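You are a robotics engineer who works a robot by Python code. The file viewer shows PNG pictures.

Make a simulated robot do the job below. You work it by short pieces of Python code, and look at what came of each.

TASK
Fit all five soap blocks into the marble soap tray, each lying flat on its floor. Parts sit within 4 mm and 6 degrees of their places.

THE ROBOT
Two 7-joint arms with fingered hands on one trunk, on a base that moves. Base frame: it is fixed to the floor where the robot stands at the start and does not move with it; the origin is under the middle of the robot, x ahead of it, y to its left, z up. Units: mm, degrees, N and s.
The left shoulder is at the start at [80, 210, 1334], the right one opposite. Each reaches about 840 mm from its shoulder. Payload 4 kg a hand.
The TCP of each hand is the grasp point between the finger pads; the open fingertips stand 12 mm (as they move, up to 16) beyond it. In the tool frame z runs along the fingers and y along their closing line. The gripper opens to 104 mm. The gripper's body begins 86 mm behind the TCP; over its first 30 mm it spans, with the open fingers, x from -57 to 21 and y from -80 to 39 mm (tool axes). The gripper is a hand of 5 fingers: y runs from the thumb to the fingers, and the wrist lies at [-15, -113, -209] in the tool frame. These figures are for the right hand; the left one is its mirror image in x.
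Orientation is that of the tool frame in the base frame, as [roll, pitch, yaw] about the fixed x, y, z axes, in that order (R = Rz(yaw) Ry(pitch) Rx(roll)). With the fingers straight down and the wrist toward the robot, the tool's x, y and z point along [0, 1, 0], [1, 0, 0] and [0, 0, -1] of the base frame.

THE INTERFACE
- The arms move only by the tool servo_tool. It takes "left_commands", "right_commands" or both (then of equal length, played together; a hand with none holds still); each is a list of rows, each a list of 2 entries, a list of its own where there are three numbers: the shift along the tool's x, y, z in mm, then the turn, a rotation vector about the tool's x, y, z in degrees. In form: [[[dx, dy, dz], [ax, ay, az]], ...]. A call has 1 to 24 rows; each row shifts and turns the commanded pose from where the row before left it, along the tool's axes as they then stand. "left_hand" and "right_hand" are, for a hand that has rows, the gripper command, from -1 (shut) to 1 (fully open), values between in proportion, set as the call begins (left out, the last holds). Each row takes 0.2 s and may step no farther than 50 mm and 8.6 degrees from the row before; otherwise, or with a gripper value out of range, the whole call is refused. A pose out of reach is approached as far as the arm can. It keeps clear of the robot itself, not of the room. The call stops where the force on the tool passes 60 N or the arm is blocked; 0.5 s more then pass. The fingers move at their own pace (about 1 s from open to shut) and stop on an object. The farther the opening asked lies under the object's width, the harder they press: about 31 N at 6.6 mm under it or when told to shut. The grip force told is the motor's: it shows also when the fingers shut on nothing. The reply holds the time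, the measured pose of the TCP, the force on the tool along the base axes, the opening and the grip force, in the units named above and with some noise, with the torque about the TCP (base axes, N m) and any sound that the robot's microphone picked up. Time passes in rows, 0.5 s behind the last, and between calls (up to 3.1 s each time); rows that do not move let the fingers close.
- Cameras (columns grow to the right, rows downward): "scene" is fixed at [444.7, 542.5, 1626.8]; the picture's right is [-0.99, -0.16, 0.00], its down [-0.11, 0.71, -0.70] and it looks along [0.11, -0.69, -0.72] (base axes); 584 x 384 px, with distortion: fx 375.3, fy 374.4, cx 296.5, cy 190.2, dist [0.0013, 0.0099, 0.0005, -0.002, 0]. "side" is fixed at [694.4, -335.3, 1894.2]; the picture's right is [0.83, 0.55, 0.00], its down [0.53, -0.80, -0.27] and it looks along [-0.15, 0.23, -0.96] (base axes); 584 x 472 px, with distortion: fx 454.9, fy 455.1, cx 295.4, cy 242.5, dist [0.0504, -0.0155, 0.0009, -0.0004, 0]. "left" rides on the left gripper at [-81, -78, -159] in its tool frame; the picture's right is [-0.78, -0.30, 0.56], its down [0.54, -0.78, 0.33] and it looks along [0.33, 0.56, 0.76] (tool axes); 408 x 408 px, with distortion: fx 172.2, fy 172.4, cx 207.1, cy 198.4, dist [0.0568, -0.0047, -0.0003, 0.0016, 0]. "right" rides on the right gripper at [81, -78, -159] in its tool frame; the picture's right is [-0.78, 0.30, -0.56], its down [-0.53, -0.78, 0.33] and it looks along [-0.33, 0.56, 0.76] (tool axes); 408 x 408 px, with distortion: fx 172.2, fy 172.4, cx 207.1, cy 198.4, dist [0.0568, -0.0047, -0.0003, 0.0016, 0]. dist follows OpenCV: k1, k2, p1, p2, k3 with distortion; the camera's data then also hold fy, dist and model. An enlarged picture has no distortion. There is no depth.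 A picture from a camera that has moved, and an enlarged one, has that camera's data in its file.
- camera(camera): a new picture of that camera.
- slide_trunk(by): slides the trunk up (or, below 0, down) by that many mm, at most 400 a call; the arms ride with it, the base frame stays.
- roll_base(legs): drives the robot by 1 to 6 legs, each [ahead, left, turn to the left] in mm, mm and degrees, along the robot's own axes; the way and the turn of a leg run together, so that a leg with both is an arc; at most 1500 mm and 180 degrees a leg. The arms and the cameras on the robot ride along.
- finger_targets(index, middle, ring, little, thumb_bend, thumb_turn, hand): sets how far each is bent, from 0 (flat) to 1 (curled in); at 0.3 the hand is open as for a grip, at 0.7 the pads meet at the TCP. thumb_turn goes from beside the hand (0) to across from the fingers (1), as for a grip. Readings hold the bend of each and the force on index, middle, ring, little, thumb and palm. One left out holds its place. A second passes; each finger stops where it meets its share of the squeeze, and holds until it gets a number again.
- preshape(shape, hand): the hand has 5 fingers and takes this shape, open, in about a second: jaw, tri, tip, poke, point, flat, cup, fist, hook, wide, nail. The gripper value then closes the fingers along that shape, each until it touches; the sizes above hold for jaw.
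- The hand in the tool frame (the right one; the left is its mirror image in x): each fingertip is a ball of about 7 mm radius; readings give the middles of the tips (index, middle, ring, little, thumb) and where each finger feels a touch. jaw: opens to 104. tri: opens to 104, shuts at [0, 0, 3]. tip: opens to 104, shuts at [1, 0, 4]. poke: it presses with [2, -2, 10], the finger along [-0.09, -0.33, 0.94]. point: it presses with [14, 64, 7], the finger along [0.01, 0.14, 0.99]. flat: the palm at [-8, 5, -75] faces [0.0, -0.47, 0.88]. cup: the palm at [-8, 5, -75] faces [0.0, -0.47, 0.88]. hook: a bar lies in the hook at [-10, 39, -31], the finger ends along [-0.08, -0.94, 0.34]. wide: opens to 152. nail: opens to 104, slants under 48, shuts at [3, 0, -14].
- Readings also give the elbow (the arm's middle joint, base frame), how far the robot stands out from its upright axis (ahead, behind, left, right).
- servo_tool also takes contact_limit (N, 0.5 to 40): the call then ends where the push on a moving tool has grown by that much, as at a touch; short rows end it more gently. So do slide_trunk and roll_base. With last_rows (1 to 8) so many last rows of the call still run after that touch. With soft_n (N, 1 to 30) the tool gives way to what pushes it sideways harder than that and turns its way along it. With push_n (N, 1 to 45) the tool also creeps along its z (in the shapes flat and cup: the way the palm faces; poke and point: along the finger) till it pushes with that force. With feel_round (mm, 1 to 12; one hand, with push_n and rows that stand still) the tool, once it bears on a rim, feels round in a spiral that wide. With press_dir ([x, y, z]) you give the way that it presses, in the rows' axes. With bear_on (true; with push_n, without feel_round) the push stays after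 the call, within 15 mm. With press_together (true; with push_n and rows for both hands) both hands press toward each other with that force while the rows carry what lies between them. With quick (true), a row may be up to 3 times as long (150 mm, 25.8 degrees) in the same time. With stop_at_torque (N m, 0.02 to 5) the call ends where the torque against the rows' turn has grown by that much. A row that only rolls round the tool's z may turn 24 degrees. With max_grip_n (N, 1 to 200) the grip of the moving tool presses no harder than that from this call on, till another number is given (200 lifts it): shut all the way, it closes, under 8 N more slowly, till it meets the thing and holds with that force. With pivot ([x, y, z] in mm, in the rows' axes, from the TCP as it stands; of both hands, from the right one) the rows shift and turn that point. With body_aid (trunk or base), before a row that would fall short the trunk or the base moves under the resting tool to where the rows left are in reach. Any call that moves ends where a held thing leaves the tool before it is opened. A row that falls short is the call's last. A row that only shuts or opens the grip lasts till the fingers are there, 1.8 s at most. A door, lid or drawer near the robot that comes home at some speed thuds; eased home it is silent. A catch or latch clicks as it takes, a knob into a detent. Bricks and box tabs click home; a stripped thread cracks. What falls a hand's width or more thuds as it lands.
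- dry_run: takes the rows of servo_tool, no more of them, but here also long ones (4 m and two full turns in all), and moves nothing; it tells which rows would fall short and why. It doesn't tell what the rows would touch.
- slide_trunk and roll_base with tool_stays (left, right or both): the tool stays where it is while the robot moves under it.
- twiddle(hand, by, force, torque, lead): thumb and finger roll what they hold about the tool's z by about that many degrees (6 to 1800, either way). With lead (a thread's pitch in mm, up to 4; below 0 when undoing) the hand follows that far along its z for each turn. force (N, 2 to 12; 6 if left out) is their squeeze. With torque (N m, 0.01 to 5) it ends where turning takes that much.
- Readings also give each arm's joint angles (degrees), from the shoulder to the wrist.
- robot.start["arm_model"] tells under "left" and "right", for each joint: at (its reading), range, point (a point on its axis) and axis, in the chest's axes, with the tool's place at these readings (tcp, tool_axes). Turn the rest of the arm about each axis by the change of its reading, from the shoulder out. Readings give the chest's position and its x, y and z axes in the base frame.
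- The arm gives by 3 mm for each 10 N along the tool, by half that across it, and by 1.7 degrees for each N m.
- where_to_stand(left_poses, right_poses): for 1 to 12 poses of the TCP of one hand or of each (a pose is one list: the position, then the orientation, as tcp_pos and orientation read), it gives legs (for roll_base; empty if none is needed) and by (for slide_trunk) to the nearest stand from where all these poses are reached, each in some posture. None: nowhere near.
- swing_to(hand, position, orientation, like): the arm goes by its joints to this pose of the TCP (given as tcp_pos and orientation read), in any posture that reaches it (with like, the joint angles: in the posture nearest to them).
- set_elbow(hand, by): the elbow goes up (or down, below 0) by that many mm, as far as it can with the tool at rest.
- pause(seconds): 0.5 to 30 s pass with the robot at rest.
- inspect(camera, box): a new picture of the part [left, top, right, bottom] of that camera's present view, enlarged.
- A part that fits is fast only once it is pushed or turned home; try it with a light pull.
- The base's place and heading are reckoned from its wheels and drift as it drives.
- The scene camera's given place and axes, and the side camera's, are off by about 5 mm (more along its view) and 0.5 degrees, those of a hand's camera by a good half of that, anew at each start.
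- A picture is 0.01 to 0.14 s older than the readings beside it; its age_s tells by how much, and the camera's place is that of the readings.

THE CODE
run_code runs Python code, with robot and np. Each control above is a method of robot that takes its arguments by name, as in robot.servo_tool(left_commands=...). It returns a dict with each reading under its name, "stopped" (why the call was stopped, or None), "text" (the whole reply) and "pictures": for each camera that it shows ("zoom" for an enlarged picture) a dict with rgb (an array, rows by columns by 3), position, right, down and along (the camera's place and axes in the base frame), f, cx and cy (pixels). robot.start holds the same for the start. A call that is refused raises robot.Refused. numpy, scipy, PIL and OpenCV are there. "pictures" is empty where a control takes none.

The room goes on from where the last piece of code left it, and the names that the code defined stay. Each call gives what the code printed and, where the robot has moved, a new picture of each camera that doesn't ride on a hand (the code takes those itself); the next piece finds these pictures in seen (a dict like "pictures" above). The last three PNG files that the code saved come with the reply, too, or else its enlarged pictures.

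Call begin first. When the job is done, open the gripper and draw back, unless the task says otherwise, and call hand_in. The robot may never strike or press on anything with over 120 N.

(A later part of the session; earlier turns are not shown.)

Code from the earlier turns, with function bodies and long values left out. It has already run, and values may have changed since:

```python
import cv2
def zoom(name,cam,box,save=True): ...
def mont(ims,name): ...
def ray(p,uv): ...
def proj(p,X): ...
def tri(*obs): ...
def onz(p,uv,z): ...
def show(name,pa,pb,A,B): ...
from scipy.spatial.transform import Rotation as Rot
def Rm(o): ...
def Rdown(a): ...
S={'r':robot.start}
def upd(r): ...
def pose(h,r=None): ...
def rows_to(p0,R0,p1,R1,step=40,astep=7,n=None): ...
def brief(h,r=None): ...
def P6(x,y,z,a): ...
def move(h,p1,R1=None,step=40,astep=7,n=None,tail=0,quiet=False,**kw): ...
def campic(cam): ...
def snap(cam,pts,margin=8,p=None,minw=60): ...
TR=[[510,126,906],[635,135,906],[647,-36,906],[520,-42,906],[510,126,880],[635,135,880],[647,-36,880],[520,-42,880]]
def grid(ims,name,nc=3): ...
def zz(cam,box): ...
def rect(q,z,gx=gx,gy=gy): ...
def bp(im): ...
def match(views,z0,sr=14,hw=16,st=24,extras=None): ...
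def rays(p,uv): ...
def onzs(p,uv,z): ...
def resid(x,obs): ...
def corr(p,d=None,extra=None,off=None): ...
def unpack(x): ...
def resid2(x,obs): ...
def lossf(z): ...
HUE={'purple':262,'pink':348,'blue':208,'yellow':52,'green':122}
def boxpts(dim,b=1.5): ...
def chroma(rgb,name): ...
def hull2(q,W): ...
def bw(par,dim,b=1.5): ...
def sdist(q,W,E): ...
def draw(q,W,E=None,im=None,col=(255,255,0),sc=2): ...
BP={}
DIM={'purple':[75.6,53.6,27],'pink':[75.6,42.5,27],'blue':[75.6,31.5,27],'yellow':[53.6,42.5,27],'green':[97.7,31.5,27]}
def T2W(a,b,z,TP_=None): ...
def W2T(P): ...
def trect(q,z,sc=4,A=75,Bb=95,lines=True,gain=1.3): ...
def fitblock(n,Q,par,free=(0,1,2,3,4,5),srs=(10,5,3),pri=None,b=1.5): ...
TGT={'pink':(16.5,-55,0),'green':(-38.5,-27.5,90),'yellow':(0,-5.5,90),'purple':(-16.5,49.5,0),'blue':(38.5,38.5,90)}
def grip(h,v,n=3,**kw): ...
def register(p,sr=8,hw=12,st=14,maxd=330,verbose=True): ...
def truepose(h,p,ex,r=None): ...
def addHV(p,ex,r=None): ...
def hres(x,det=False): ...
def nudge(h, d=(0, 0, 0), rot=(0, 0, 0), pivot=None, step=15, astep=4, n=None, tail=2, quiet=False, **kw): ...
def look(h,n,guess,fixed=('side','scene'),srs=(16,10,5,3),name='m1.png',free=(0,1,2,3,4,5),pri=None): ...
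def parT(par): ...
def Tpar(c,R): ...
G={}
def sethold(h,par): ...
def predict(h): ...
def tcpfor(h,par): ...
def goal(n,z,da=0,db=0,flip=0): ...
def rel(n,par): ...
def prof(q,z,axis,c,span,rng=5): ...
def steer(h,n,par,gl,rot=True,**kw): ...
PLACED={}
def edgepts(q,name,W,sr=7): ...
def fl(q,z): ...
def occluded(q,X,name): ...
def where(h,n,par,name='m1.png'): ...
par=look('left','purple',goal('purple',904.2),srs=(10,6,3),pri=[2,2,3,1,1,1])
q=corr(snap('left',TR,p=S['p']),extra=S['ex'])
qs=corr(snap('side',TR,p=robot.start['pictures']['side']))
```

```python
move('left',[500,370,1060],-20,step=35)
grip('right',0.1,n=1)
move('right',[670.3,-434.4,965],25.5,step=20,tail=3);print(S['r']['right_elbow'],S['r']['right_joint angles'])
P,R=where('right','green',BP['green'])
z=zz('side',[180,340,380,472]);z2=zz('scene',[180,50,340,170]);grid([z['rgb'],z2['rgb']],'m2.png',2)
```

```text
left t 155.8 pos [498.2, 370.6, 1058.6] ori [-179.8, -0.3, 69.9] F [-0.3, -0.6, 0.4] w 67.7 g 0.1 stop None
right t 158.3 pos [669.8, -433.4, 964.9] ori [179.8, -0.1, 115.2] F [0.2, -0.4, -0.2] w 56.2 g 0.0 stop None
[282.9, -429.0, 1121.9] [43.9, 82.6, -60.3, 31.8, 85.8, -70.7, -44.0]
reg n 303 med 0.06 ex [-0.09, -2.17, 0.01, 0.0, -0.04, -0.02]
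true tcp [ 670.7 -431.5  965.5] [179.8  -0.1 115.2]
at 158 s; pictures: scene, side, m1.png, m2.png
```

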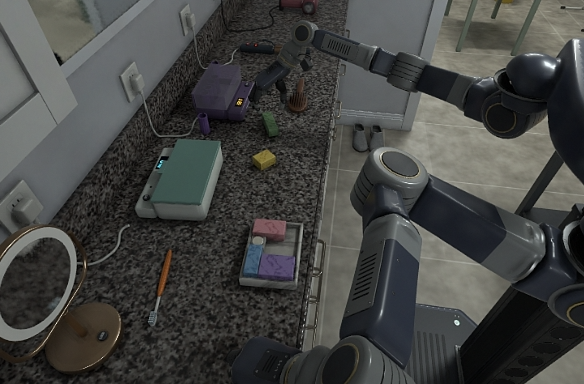

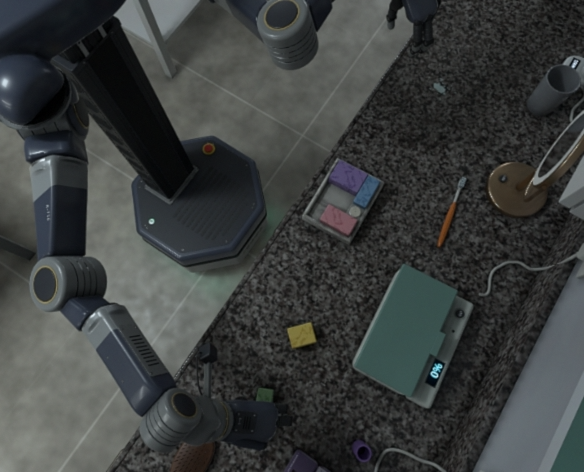

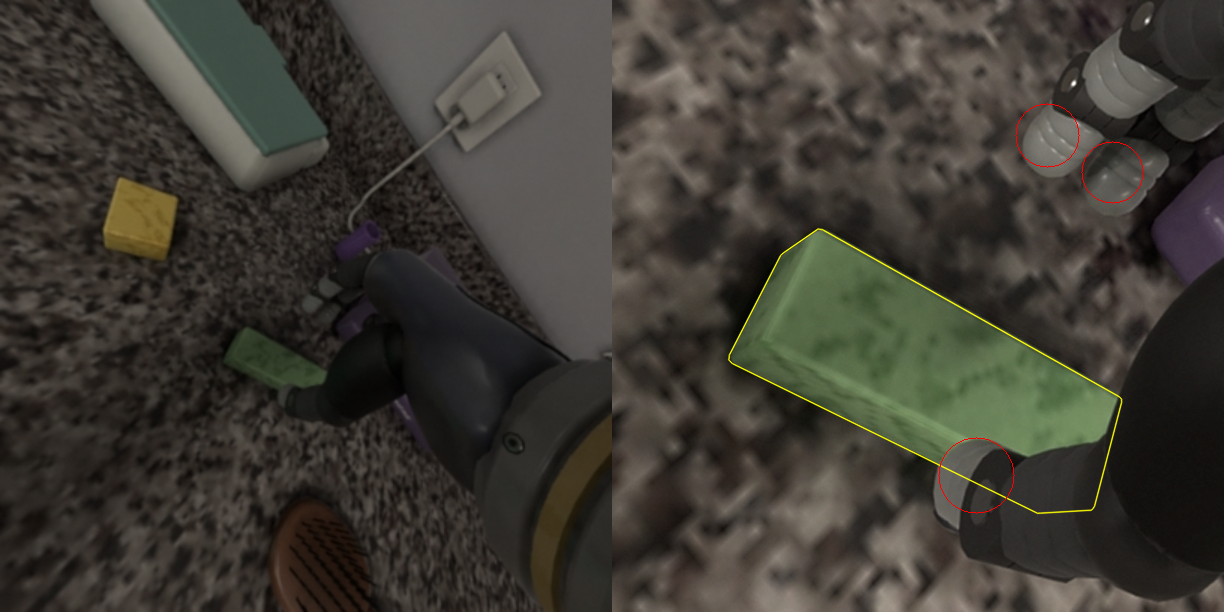

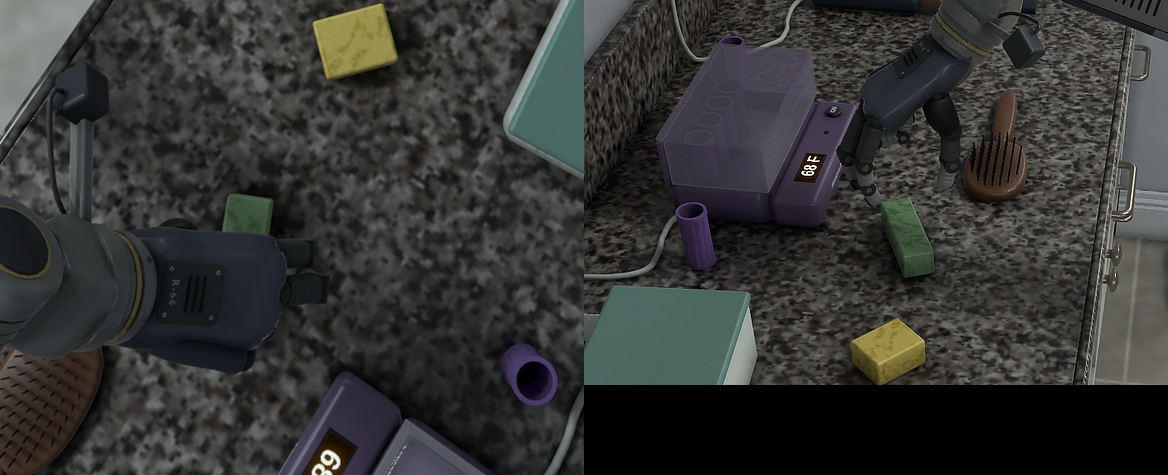

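```python
nudge('right',[670.8-P[0],-434-P[1],925-P[2]],step=15,contact_limit=4,tail=1)
nudge('right',[0,0,904.2-S['r']['right_tcp_pos'][2]],step=6,contact_limit=4)
P,R=where('right','green',BP['green'],'m2.png')
d=np.array([670.8-P[0],-434-P[1],904.2-P[2]]);print(d)
if np.abs(d).max()>1.3: nudge('right',0.7*d,step=4)
r=grip('right',-1,n=1,max_grip_n=18);brief('right')
r=upd(robot.pause(seconds=0.8));print(r['right_finger forces'],r['right_fingertips'])
r=nudge('right',[0,0,25],step=8);print(r['right_finger forces'],r['right_fingertips'])
par=look('right','green',BP['green']+[0,0,25,0,0,0]);sethold('right',par);print(G['right'])
```

```text
right t 160.5 pos [671.6, -437.4, 925.0] ori [-180.0, 0.0, 115.7] F [0.2, -0.3, 0.1] w 56.2 g 0.0 stop None
right t 162.1 pos [670.2, -435.0, 904.9] ori [-180.0, 0.0, 115.7] F [0.7, 0.5, 0.0] w 56.2 g 0.0 stop None
reg n 243 med 0.06 ex [-0.27, -0.65, -0.36, -0.16, -0.08, 0.06]
true tcp [ 669.6 -434.5  905. ] [-179.8   -0.1  115.6]
[ 1.2  0.5 -0.8]
right t 164.0 pos [669.0, -436.4, 904.7] ori [-180.0, -0.1, 115.7] F [-0.2, -1.1, -0.5] w 26.6 g 17.8 stop None
[8.5, 8.3, 0.0, 0.1, 17.0, 0.1] [[7.8, 19.6, 4.1], [-7.8, 20.1, 4.0], [-24.5, -6.7, -65.7], [-35.6, -7.2, -69.8], [0.8, -21.7, 3.3]]
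right t 166.1 pos [669.4, -436.4, 929.3] ori [-180.0, -0.1, 115.7] F [0.3, 0.0, -0.3] w 26.0 g 18.2 stop None
[8.5, 8.4, 0.0, 0.0, 17.1, 0.1] [[7.8, 19.6, 4.1], [-7.8, 20.1, 4.0], [-25.1, -5.3, -64.9], [-36.8, -6.0, -70.8], [0.8, -21.7, 3.3]]
reg n 269 med 0.05 ex [-2.01, -0.15, -0.62, -0.11, 0.02, 0.12]
green fit [673.79, -446.36, 917.59, -64.06, 0.27, 0.67] [(18, 0.17), (47, 0.08), (42, 0.1)]
(array([-10.9,  -0.4,  11.7]), array([[-1.,  0., -0.],
       [ 0.,  1., -0.],
       [ 0., -0., -1.]]))
at 166 s; pictures: scene, side, m2.png, m1.png
```

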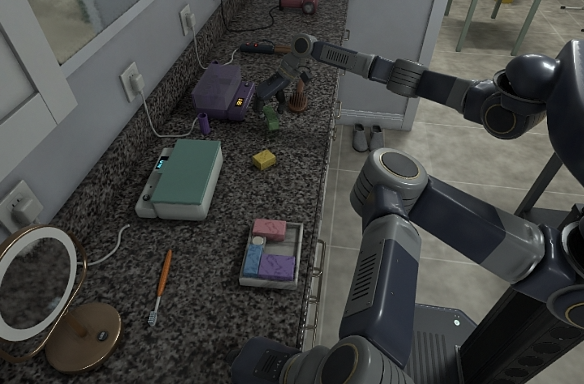

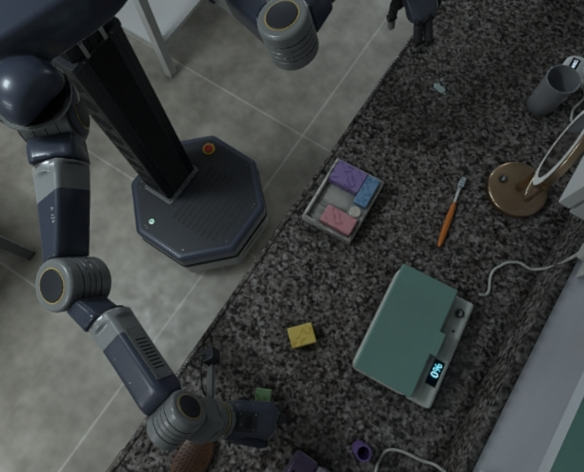

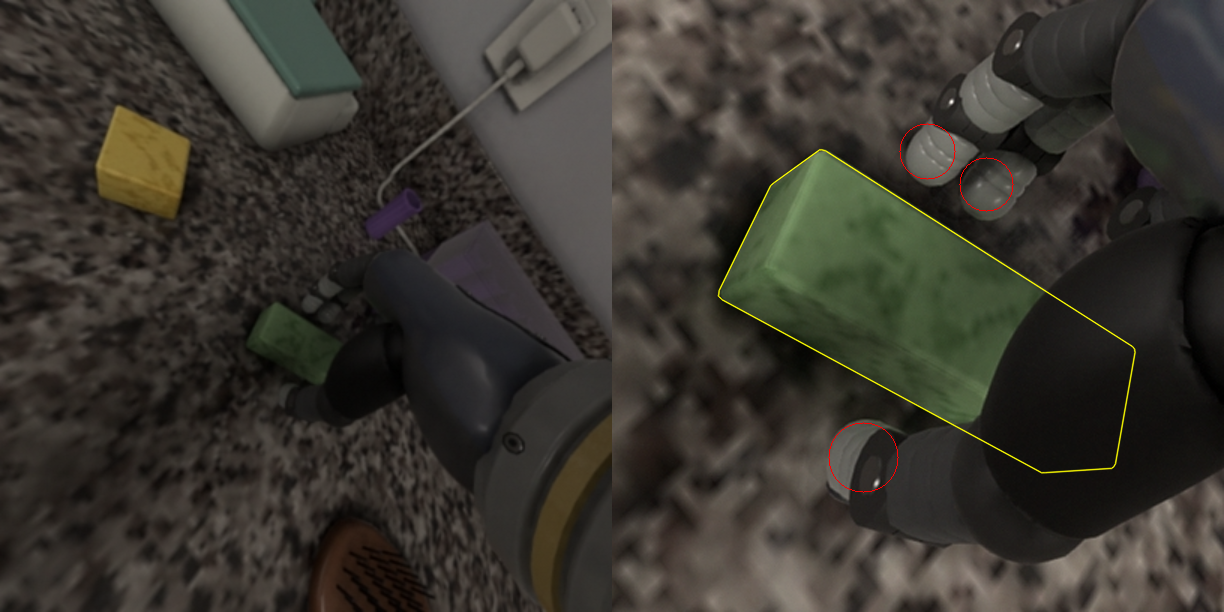

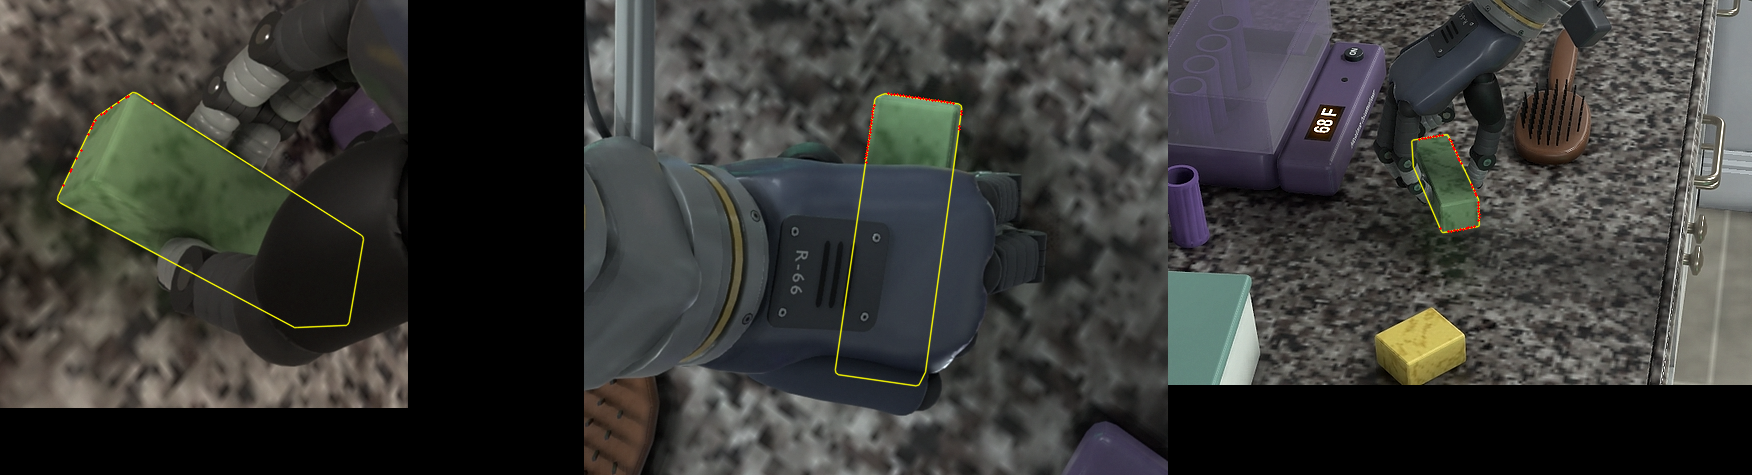

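```python
HUE['green']=106
par,E,st=fitblock('green',S['Q'],par,srs=(6,3));print(np.round(par,2).tolist(),st);sethold('right',par)
nudge('right',[-10,0,55],step=20,tail=0)
P,R=tcpfor('right',goal('green',972,flip=-180));print(P,Rot.from_matrix(R).as_euler('xyz',degrees=True))
p0,R0=pose('right');print(robot.dry_run(right_commands=rows_to(p0,R0,P,R,n=20))['text'])
move('right',P,R,step=25,astep=5.2,tail=1)
P,R=tcpfor('right',goal('green',942,da=-1.5,db=0,flip=-180));move('right',P,R,step=10,tail=3)
print(S['r']['right_elbow'],S['r']['right_joint angles'])
par=look('right','green',predict('right'));rel('green',par);sethold('right',par)
```

```text
[673.67, -446.48, 917.55, -64.2, -0.21, 0.57] [(109, 0.06), (42, 0.11), (46, 0.08)]
right t 167.1 pos [660.8, -435.5, 983.5] ori [179.9, 0.0, 115.7] F [-0.2, -0.9, -0.2] w 26.0 g 18.1 stop None
[531.4  24.9 983.6] [179.8   0.5  93.1]
every row is in reach
right fingertips at the last pose, as now bent (base frame): [[550.0, 34.0, 980.0], [552.0, 18.0, 980.0], [527.0, 0.0, 1049.0], [527.0, -12.0, 1055.0], [509.0, 25.0, 981.0]]
right t 172.3 pos [531.8, 26.4, 983.6] ori [179.7, 0.4, 93.1] F [-0.4, 0.2, -1.4] w 25.8 g 18.5 stop None
right t 173.9 pos [528.7, 22.8, 952.7] ori [179.7, 0.4, 93.1] F [-0.2, 0.2, -1.1] w 25.8 g 17.4 stop None
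[365.6, -292.2, 1117.4] [11.8, 80.8, -81.4, 90.4, 44.8, -87.6, 71.9]
reg n 197 med 0.06 ex [-0.85, -1.46, 0.09, -0.07, -0.03, -0.04]
green fit [528.79, 12.25, 942.87, -87.96, -0.12, 0.61] [(57, 0.09), (51, 0.07), (61, 0.15)]
green da,db [-2.84, -1.44] dyaw -1.16 bottom z 929.37 tilt [-0.12, 0.61]
at 174 s; pictures: scene, side, m1.png
```

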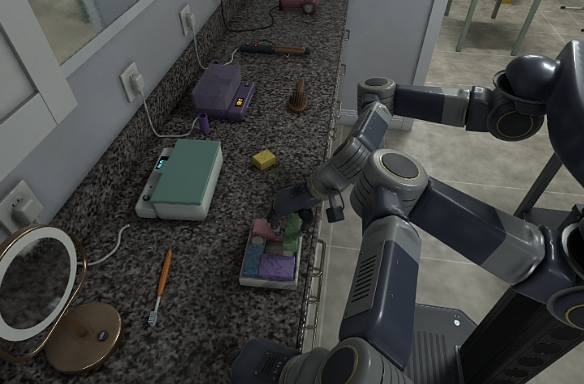

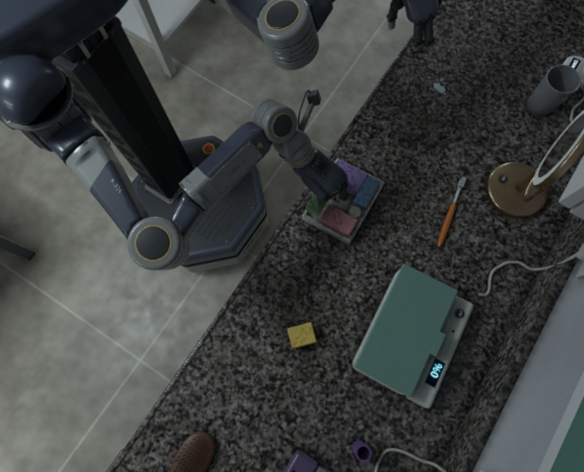

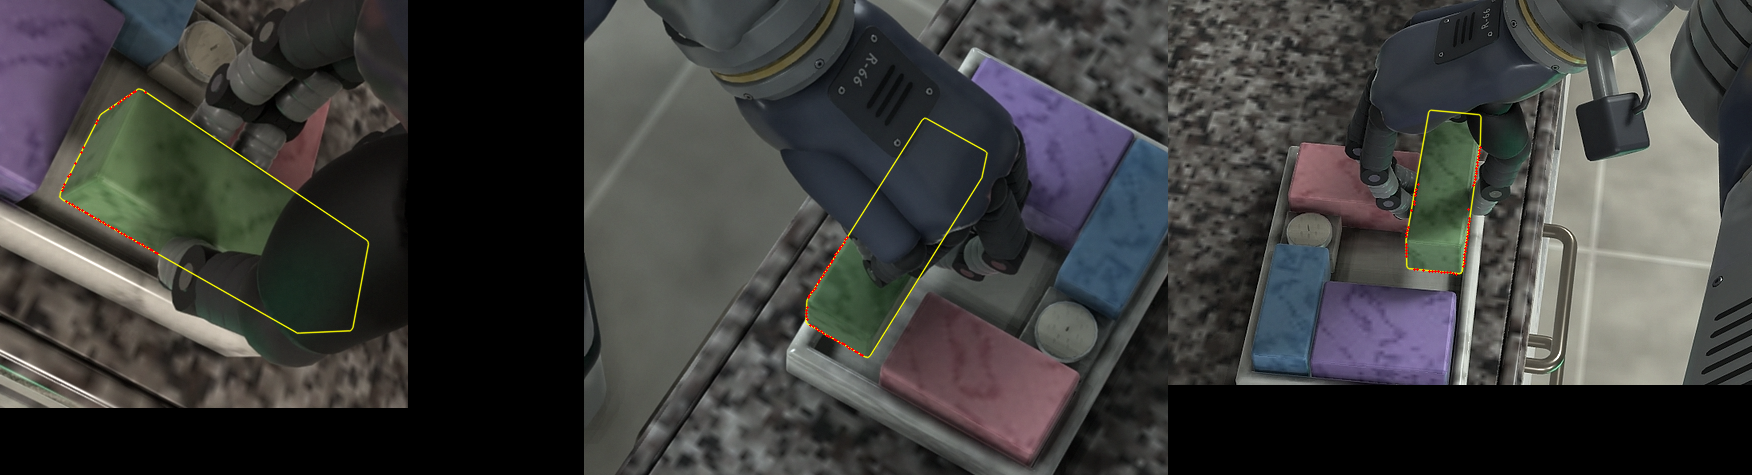

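```python
steer('right','green',par,goal('green',934,da=-2,db=-1),contact_limit=3)
par=look('right','green',predict('right'),srs=(10,5,3));rel('green',par);sethold('right',par)
steer('right','green',par,goal('green',922,da=-1.5,db=-0.5),rot=False,step=2,contact_limit=3)
par=look('right','green',predict('right'),srs=(10,5,3));rel('green',par);sethold('right',par)
```

```text
right t 175.1 pos [531.4, 24.1, 945.6] ori [179.9, 1.2, 94.0] F [-0.6, 0.7, -1.6] w 25.6 g 18.2 stop None
reg n 197 med 0.05 ex [-0.12, -1.84, 0.09, -0.05, -0.05, 0.05]
green fit [529.92, 12.35, 933.28, -87.2, 0.02, 1.66] [(47, 0.08), (51, 0.09), (56, 0.14)]
green da,db [-1.7, -1.4] dyaw -0.4 bottom z 919.78 tilt [0.02, 1.66]
right t 176.9 pos [530.7, 24.1, 932.3] ori [179.9, 1.2, 94.0] F [-0.9, 0.0, -0.1] w 25.2 g 18.0 stop None
reg n 190 med 0.06 ex [-0.31, -1.72, 1.03, -0.04, -0.02, 0.05]
green fit [530.84, 12.01, 921.29, -85.35, -0.92, 1.77] [(41, 0.04), (50, 0.08), (45, 0.14)]
green da,db [-0.81, -1.79] dyaw 1.45 bottom z 907.79 tilt [-0.92, 1.77]
at 177 s; pictures: scene, side, m1.png
```

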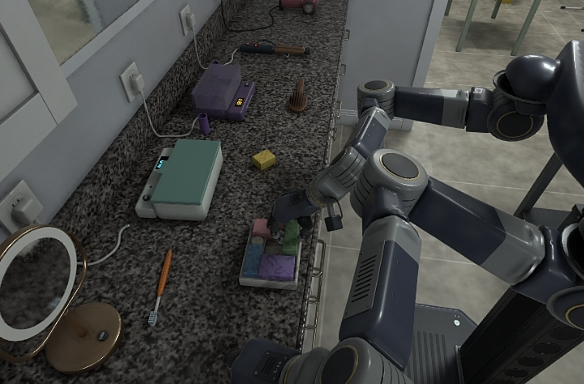

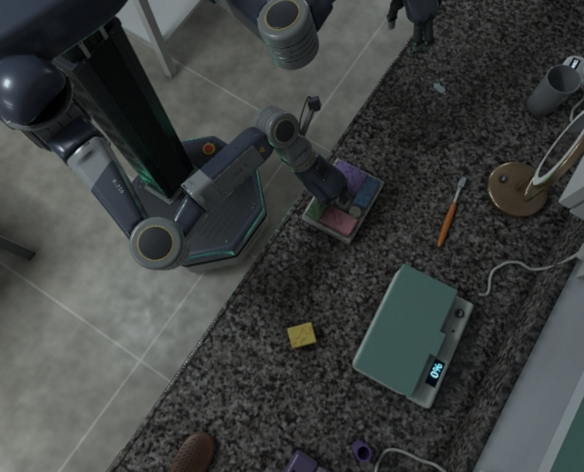

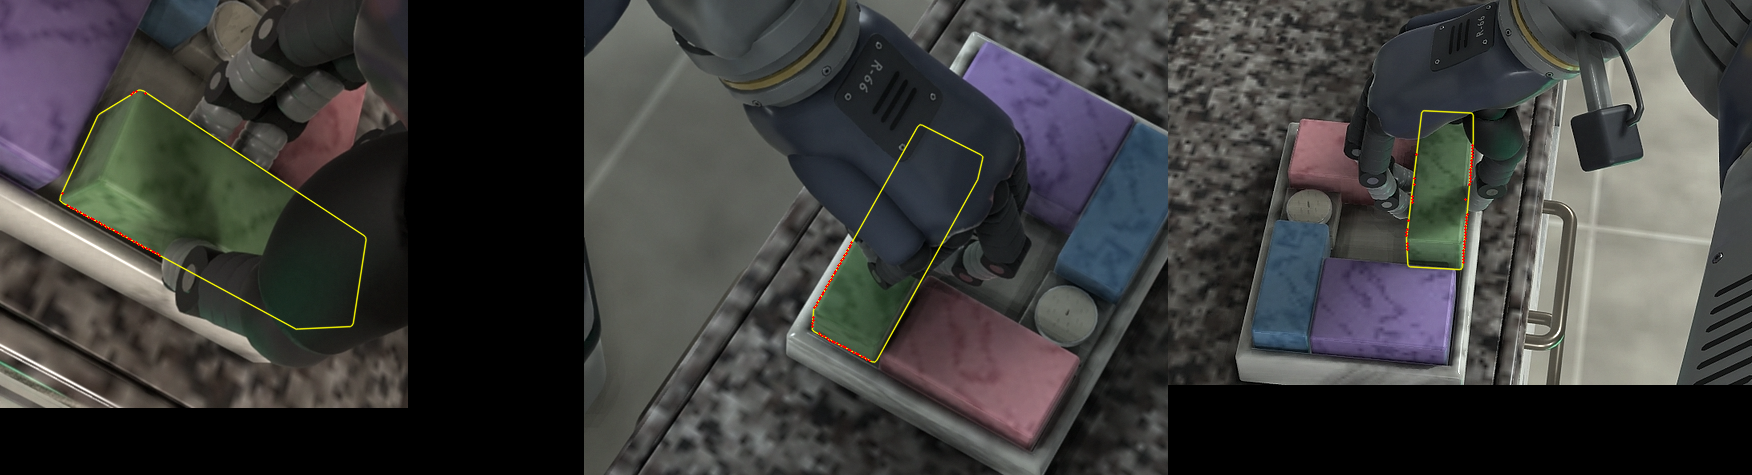

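```python
nudge('right',[1.0,2.5,0.8],rot=[-0.5,0,-0.7],pivot=par[:3],step=1,contact_limit=3)
par=look('right','green',predict('right'),srs=(8,5,3));rel('green',par);sethold('right',par)
```

```text
right t 178.1 pos [532.2, 27.1, 934.6] ori [179.9, 1.7, 93.6] F [-0.4, 0.3, -1.5] w 25.2 g 17.9 stop None
reg n 194 med 0.07 ex [-0.24, -2.15, 0.77, -0.08, -0.05, 0.09]
green fit [531.74, 14.85, 922.44, -86.17, -0.91, 1.48] [(39, 0.04), (50, 0.06), (48, 0.1)]
green da,db [0.25, 0.99] dyaw 0.63 bottom z 908.94 tilt [-0.91, 1.48]
at 178 s; pictures: scene, side, m1.png
```

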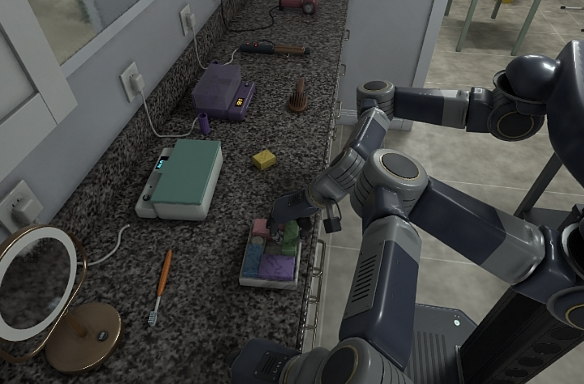

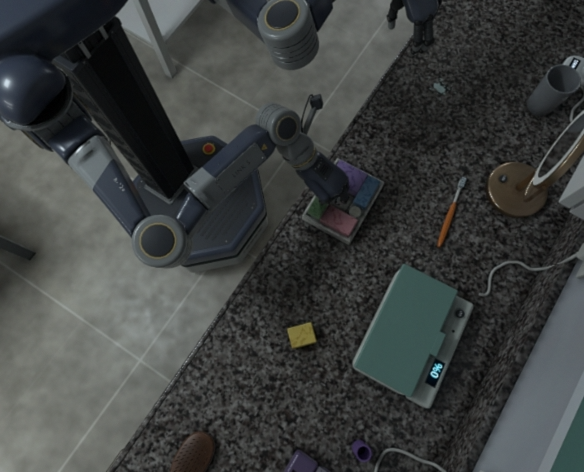

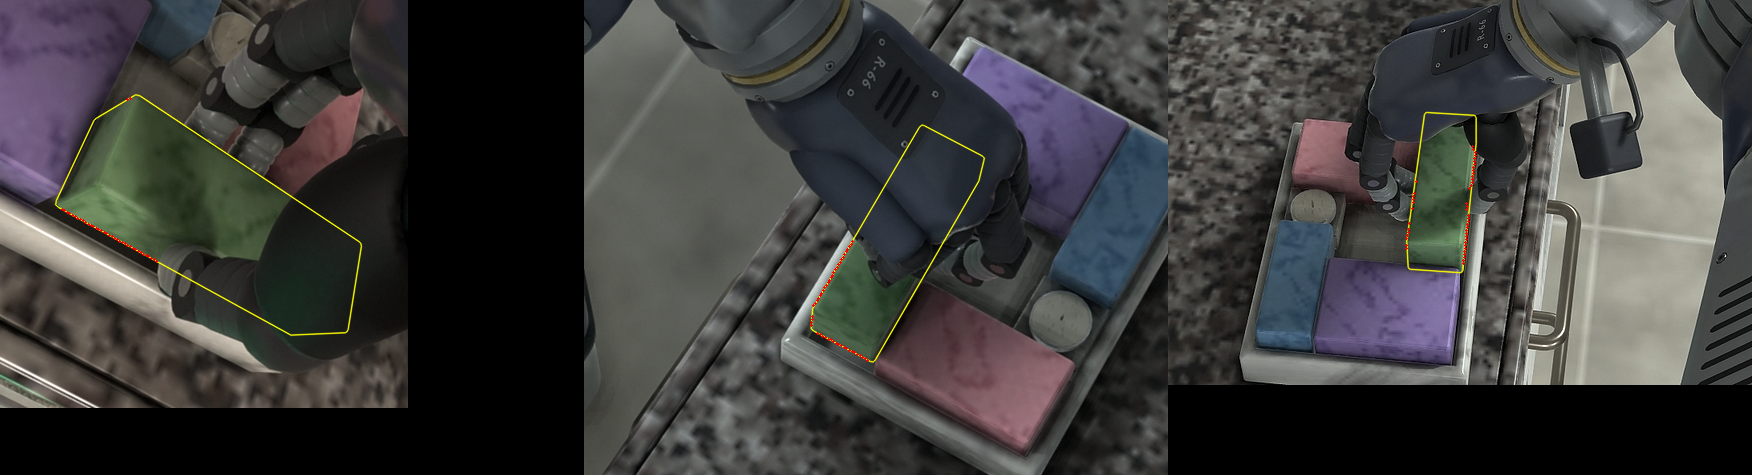

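```python
r=nudge('right',[0.4,0,-15],step=1.5,contact_limit=3);print(r['right_finger forces'],r['right_moment'])
par=look('right','green',predict('right'),srs=(8,5,3),pri=[2,2,2,1.5,1,1]);rel('green',par)
```

```text
right t 180.9 pos [530.9, 26.0, 919.0] ori [179.9, 1.7, 93.6] F [0.3, 0.1, -0.7] w 25.1 g 17.8 stop None
[8.9, 8.5, 0.1, 0.0, 16.7, 0.0] [0.04, -0.01, -0.02]
reg n 179 med 0.06 ex [-0.92, -0.7, -0.58, -0.07, -0.0, 0.08]
green fit [530.8, 15.51, 906.26, -86.67, -0.7, 1.9] [(4, 0.11), (28, 0.04), (12, 0.13)]
green da,db [-0.65, 1.71] dyaw 0.13 bottom z 892.76 tilt [-0.7, 1.9]
at 181 s; pictures: scene, side, m1.png
```

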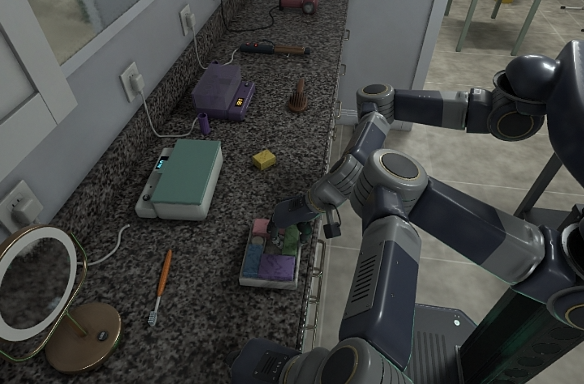

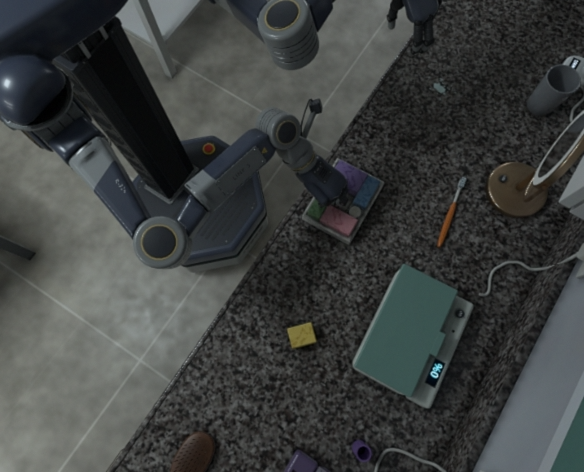

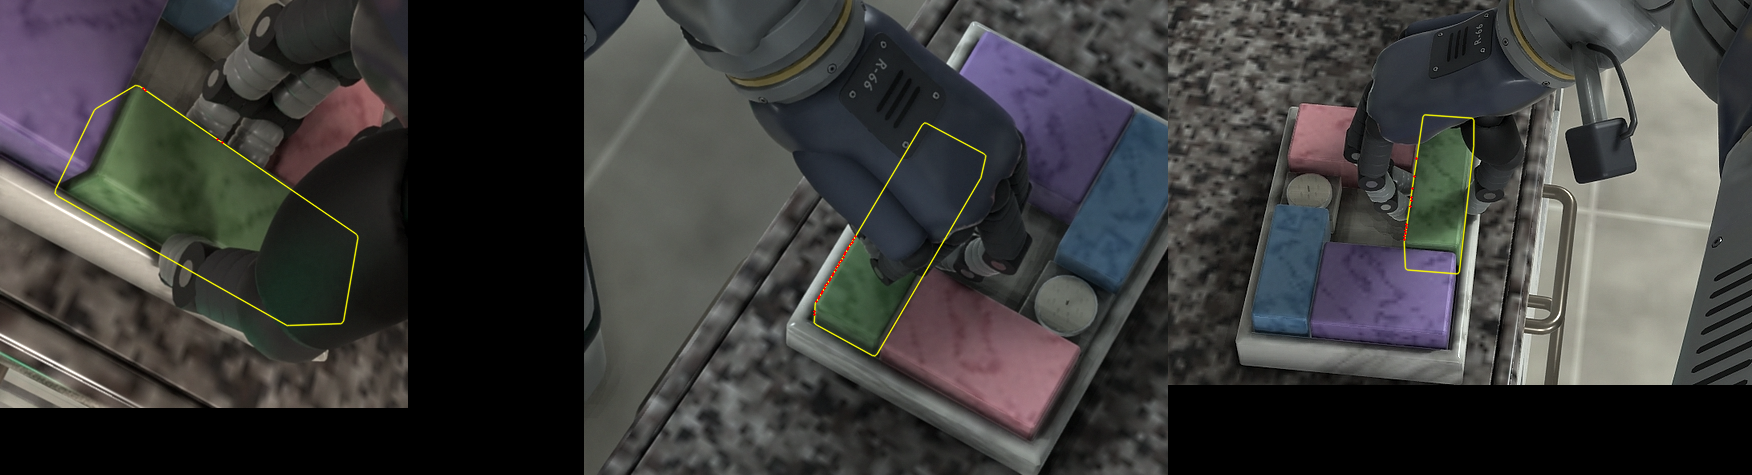

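```python
r=grip('right',-0.22,n=3);brief('right')
nudge('right',[0,0,45],step=10,contact_limit=5)
move('right',[610,-90,1000],30,step=25)
p=campic('right');ex=register(p)
q=corr(snap('right',TR,p=p),extra=ex);qs=corr(snap('side',TR,p=robot.start['pictures']['side']));qc=corr(snap('scene',TR,p=robot.start['pictures']['scene']))
def topview(q,sc=4):
    im=trect(q,917.2,sc,lines=False)
    for n,(a,b,y) in TGT.items():
        h=np.array(DIM[n][:2])[::-1 if y else 1]/2
        cv2.rectangle(im,(int(round((95-b-h[1])*sc)),int(round((75-a-h[0])*sc))),(int(round((95-b+h[1])*sc)),int(round((75-a+h[0])*sc))),(255,255,255),1)
    return im
grid([topview(q),topview(qs),topview(qc),trect(qs,902.5)],'m1.png',2)
```

```text
right t 182.5 pos [531.0, 25.6, 918.7] ori [179.9, 1.7, 93.6] F [-0.4, -0.1, -0.5] w 40.6 g 0.0 stop None
right t 184.9 pos [530.8, 26.8, 963.8] ori [179.9, 1.7, 93.6] F [-0.3, 0.0, -0.6] w 40.6 g 0.0 stop None
right t 186.7 pos [608.3, -92.0, 1001.6] ori [179.9, 0.1, 120.0] F [0.6, 0.4, -0.2] w 40.6 g 0.1 stop None
reg n 332 med 0.06 ex [-0.69, -0.79, -0.54, -0.07, 0.02, -0.06]
at 187 s; pictures: scene, side, m1.png
```

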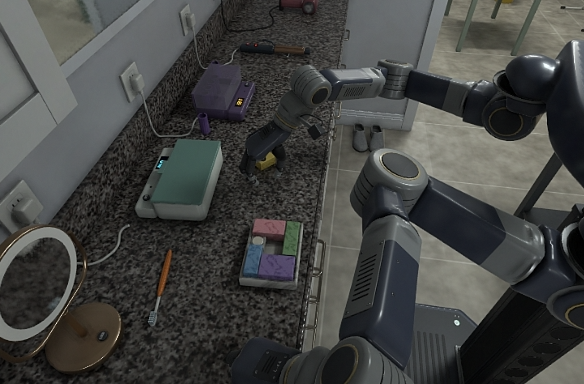

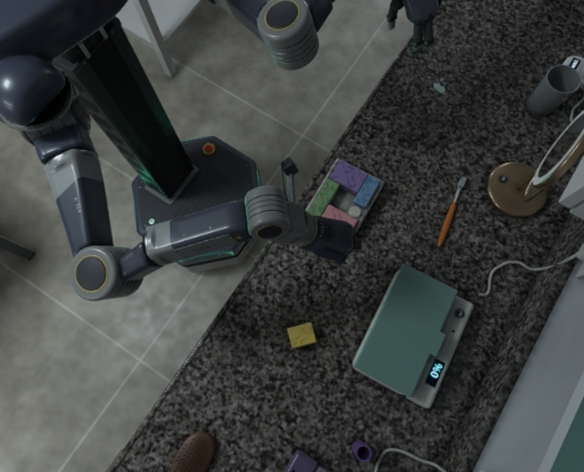

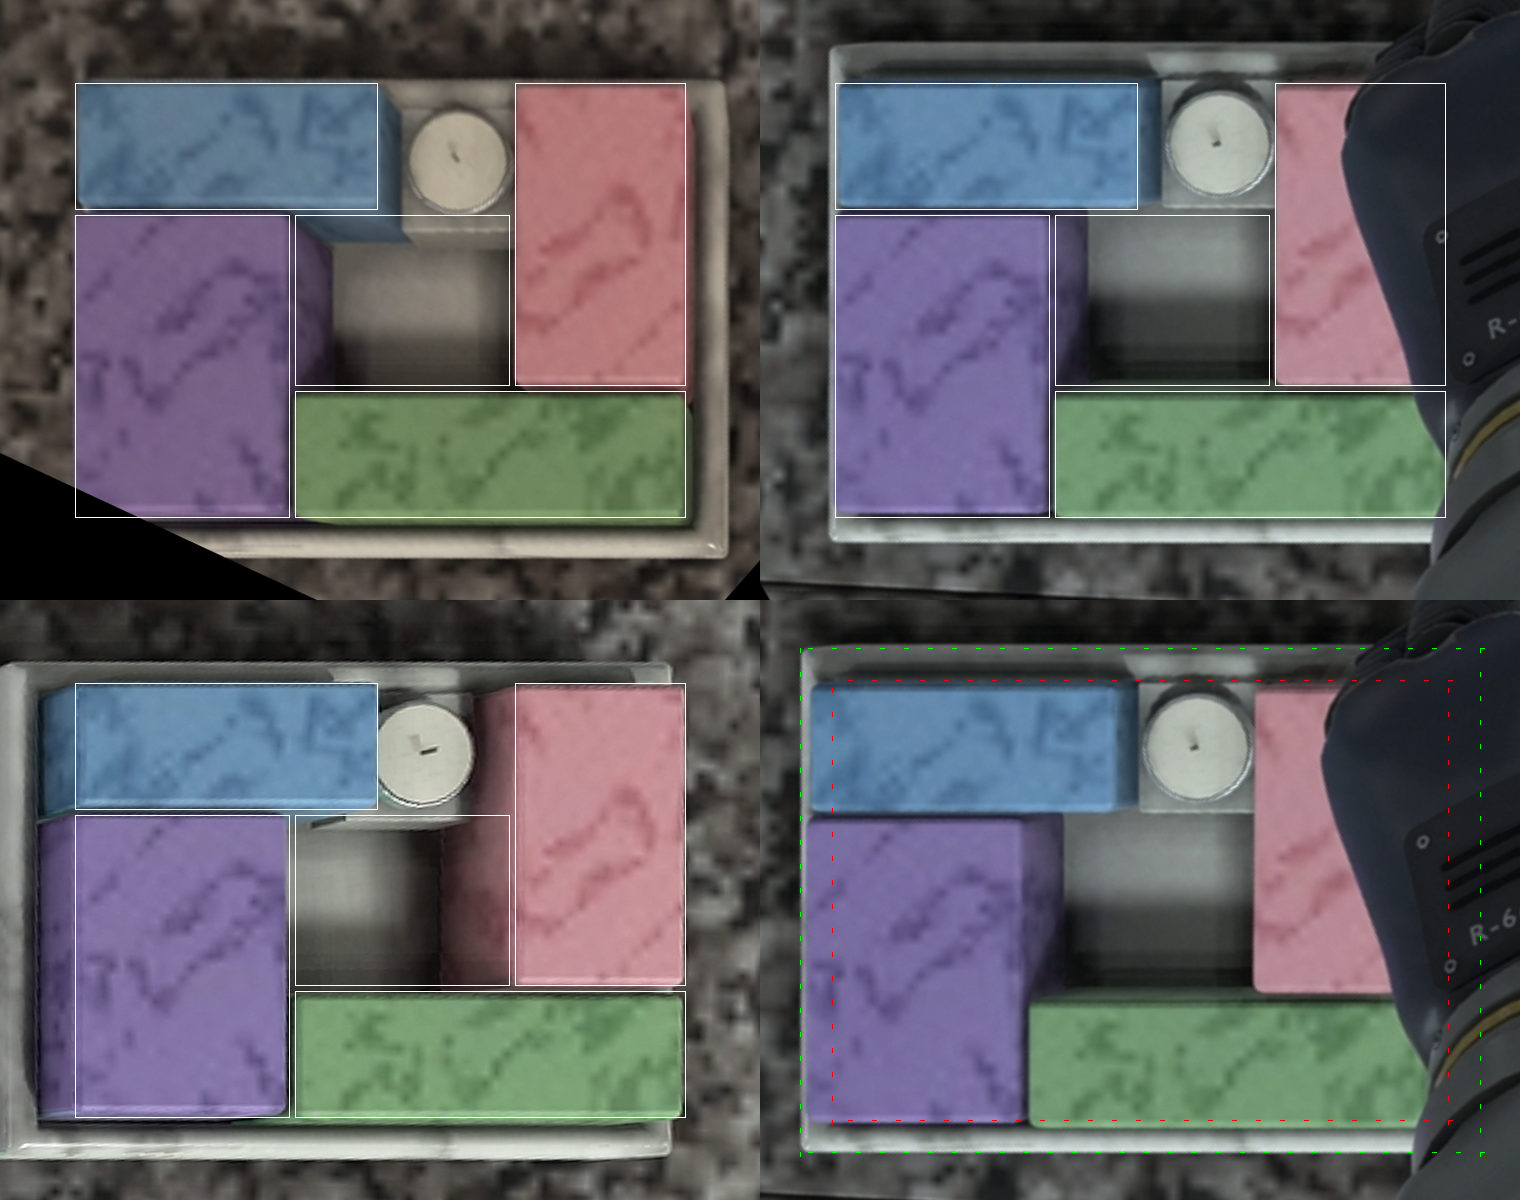

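```python
PLACED['green']=goal('green',904.3,da=-0.5)
grip('right',0.27,n=1)
move('right',[657.5,-270.4,990],-41.8,step=25,tail=0)
move('right',[657.5,-270.4,935],-41.8,step=15,tail=3);print(S['r']['right_elbow'],S['r']['right_joint angles'])
P,R=where('right','yellow',BP['yellow'])
nudge('right',[658.2-P[0],-270.6-P[1],905-P[2]],step=8,contact_limit=4)
P,R=where('right','yellow',BP['yellow'],'m2.png')
d=np.array([658.2-P[0],-270.6-P[1],905-P[2]]);print(d)
if np.abs(d).max()>1.3: nudge('right',0.7*d,step=4)
r=grip('right',-1,n=1,max_grip_n=14);brief('right')
r=upd(robot.pause(seconds=0.8));print(r['right_finger forces'],r['right_fingertips'])
r=nudge('right',[0,0,25],step=8);print(r['right_finger forces'],r['right_fingertips'])
par=look('right','yellow',BP['yellow']+[0,0,25,0,0,0]);sethold('right',par);print(G['right'])
```

```text
right t 190.3 pos [658.4, -271.8, 989.5] ori [-179.6, 0.0, 48.0] F [-0.2, 0.6, 1.1] w 65.3 g 0.1 stop None
right t 192.4 pos [659.1, -269.5, 932.9] ori [179.6, 0.0, 48.0] F [0.6, 0.1, -0.2] w 65.3 g 0.0 stop None
[319.9, -382.6, 1120.2] [32.0, 79.8, -81.0, 66.3, 40.8, -84.2, 75.7]
reg n 233 med 0.05 ex [-0.27, -1.89, -1.93, -0.06, -0.05, 0.06]
true tcp [ 660.4 -268.1  934.7] [179.6  -0.1  47.9]
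right t 194.2 pos [655.5, -269.5, 904.6] ori [179.6, 0.0, 48.0] F [-0.1, -0.8, 0.1] w 65.3 g 0.1 stop None
reg n 210 med 0.05 ex [-1.92, -0.87, -1.25, -0.08, -0.13, 0.03]
true tcp [ 656.5 -266.9  904.5] [179.7  -0.1  48. ]
[ 1.7 -3.7  0.5]
right t 194.9 pos [656.9, -273.6, 905.9] ori [179.6, 0.0, 48.0] F [0.5, -0.3, 0.2] w 65.3 g 0.1 stop None
right t 196.8 pos [656.8, -273.6, 905.8] ori [179.6, 0.0, 48.0] F [-0.4, 0.1, 0.1] w 34.6 g 14.0 stop None
[6.7, 7.8, 0.1, 0.0, 14.2, 0.1] [[8.2, 24.1, 3.8], [-7.9, 24.0, 4.6], [-24.2, -6.3, -63.9], [-36.6, -6.0, -70.1], [0.3, -28.1, 2.7]]
right t 199.0 pos [656.3, -273.4, 930.6] ori [179.6, 0.0, 48.0] F [0.1, 0.4, -0.6] w 34.3 g 13.8 stop None
[6.5, 7.7, 0.0, 0.1, 14.2, 0.1] [[8.2, 24.1, 3.8], [-7.9, 24.0, 4.6], [-24.3, -4.0, -66.3], [-37.6, -5.0, -71.2], [0.3, -28.1, 2.7]]
reg n 233 med 0.05 ex [-1.77, -1.16, -1.11, -0.01, -0.02, 0.13]
yellow fit [656.75, -269.95, 917.92, 47.6, 0.36, 0.59] [(183, 0.05), (35, 0.08), (67, 0.12)]
(array([ 2.9, -2.1, 12.7]), array([[ 1.,  0.,  0.],
       [ 0., -1.,  0.],
       [ 0., -0., -1.]]))
at 199 s; pictures: scene, side, m2.png, m1.png
```

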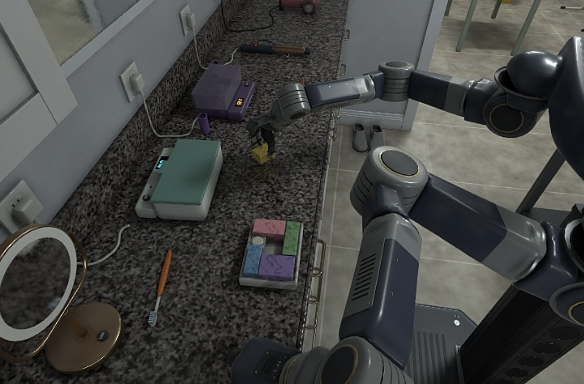

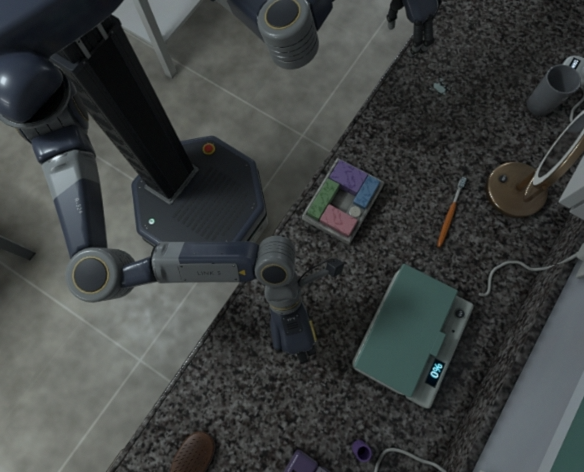

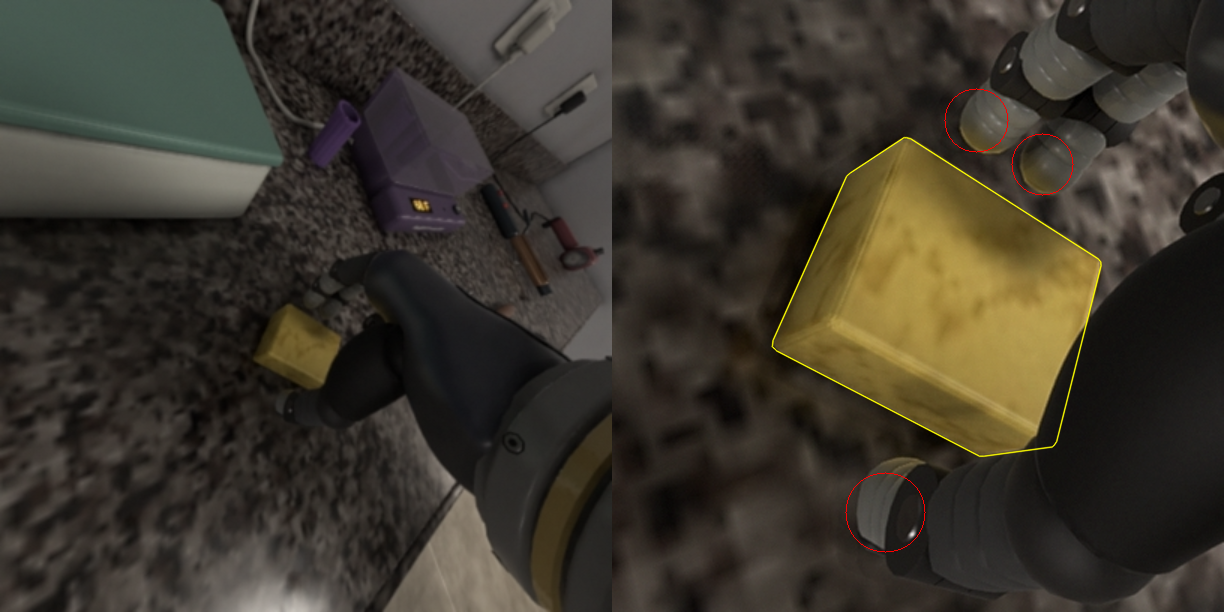

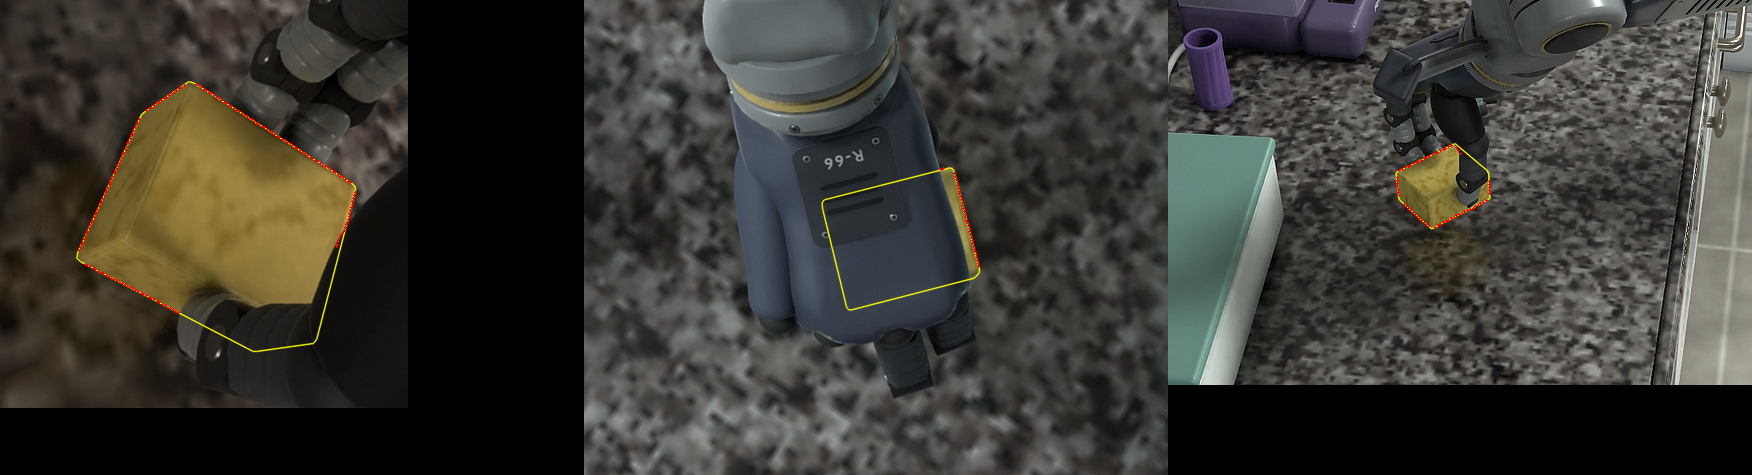

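```python
nudge('right',[-5,0,55],step=20,tail=0)
P,R=tcpfor('right',goal('yellow',972));move('right',P,R,step=25,astep=5.2,tail=1)
P,R=tcpfor('right',goal('yellow',942,da=-0.6,db=0.25));move('right',P,R,step=10,tail=3)
par=look('right','yellow',predict('right'));rel('yellow',par);sethold('right',par)
steer('right','yellow',par,goal('yellow',934,da=-0.5,db=0.25),rot=False,contact_limit=3)
par=look('right','yellow',predict('right'),srs=(10,5,3));rel('yellow',par);sethold('right',par)
```

```text
right t 200.0 pos [653.0, -274.5, 984.3] ori [179.6, 0.0, 48.0] F [-0.3, -0.1, -0.7] w 34.5 g 14.4 stop None
right t 203.3 pos [568.7, 39.0, 984.6] ori [179.3, -0.8, 93.7] F [0.1, 0.9, -0.8] w 35.1 g 13.6 stop None
right t 204.7 pos [568.9, 32.8, 956.5] ori [179.3, -0.3, 93.8] F [-0.2, 0.2, -1.4] w 35.1 g 14.4 stop None
reg n 252 med 0.06 ex [-1.08, -1.9, -0.43, -0.1, 0.04, 0.01]
yellow fit [567.55, 34.74, 943.58, 94.29, -1.16, -2.13] [(182, 0.06), (32, 0.1), (99, 0.08)]
yellow da,db [-1.39, -3.14] dyaw 1.09 bottom z 930.08 tilt [-1.16, -2.13]
right t 206.1 pos [571.3, 36.4, 945.6] ori [179.3, -0.3, 93.8] F [0.6, 0.2, -0.2] w 35.1 g 13.9 stop None
reg n 244 med 0.06 ex [0.13, -0.98, -0.18, -0.01, -0.03, 0.03]
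yellow fit [569.0, 39.28, 932.92, 94.33, -1.25, -2.06] [(184, 0.07), (30, 0.12), (99, 0.14)]
yellow da,db [0.32, 1.31] dyaw 1.13 bottom z 919.42 tilt [-1.25, -2.06]
at 206 s; pictures: scene, side, m1.png
```

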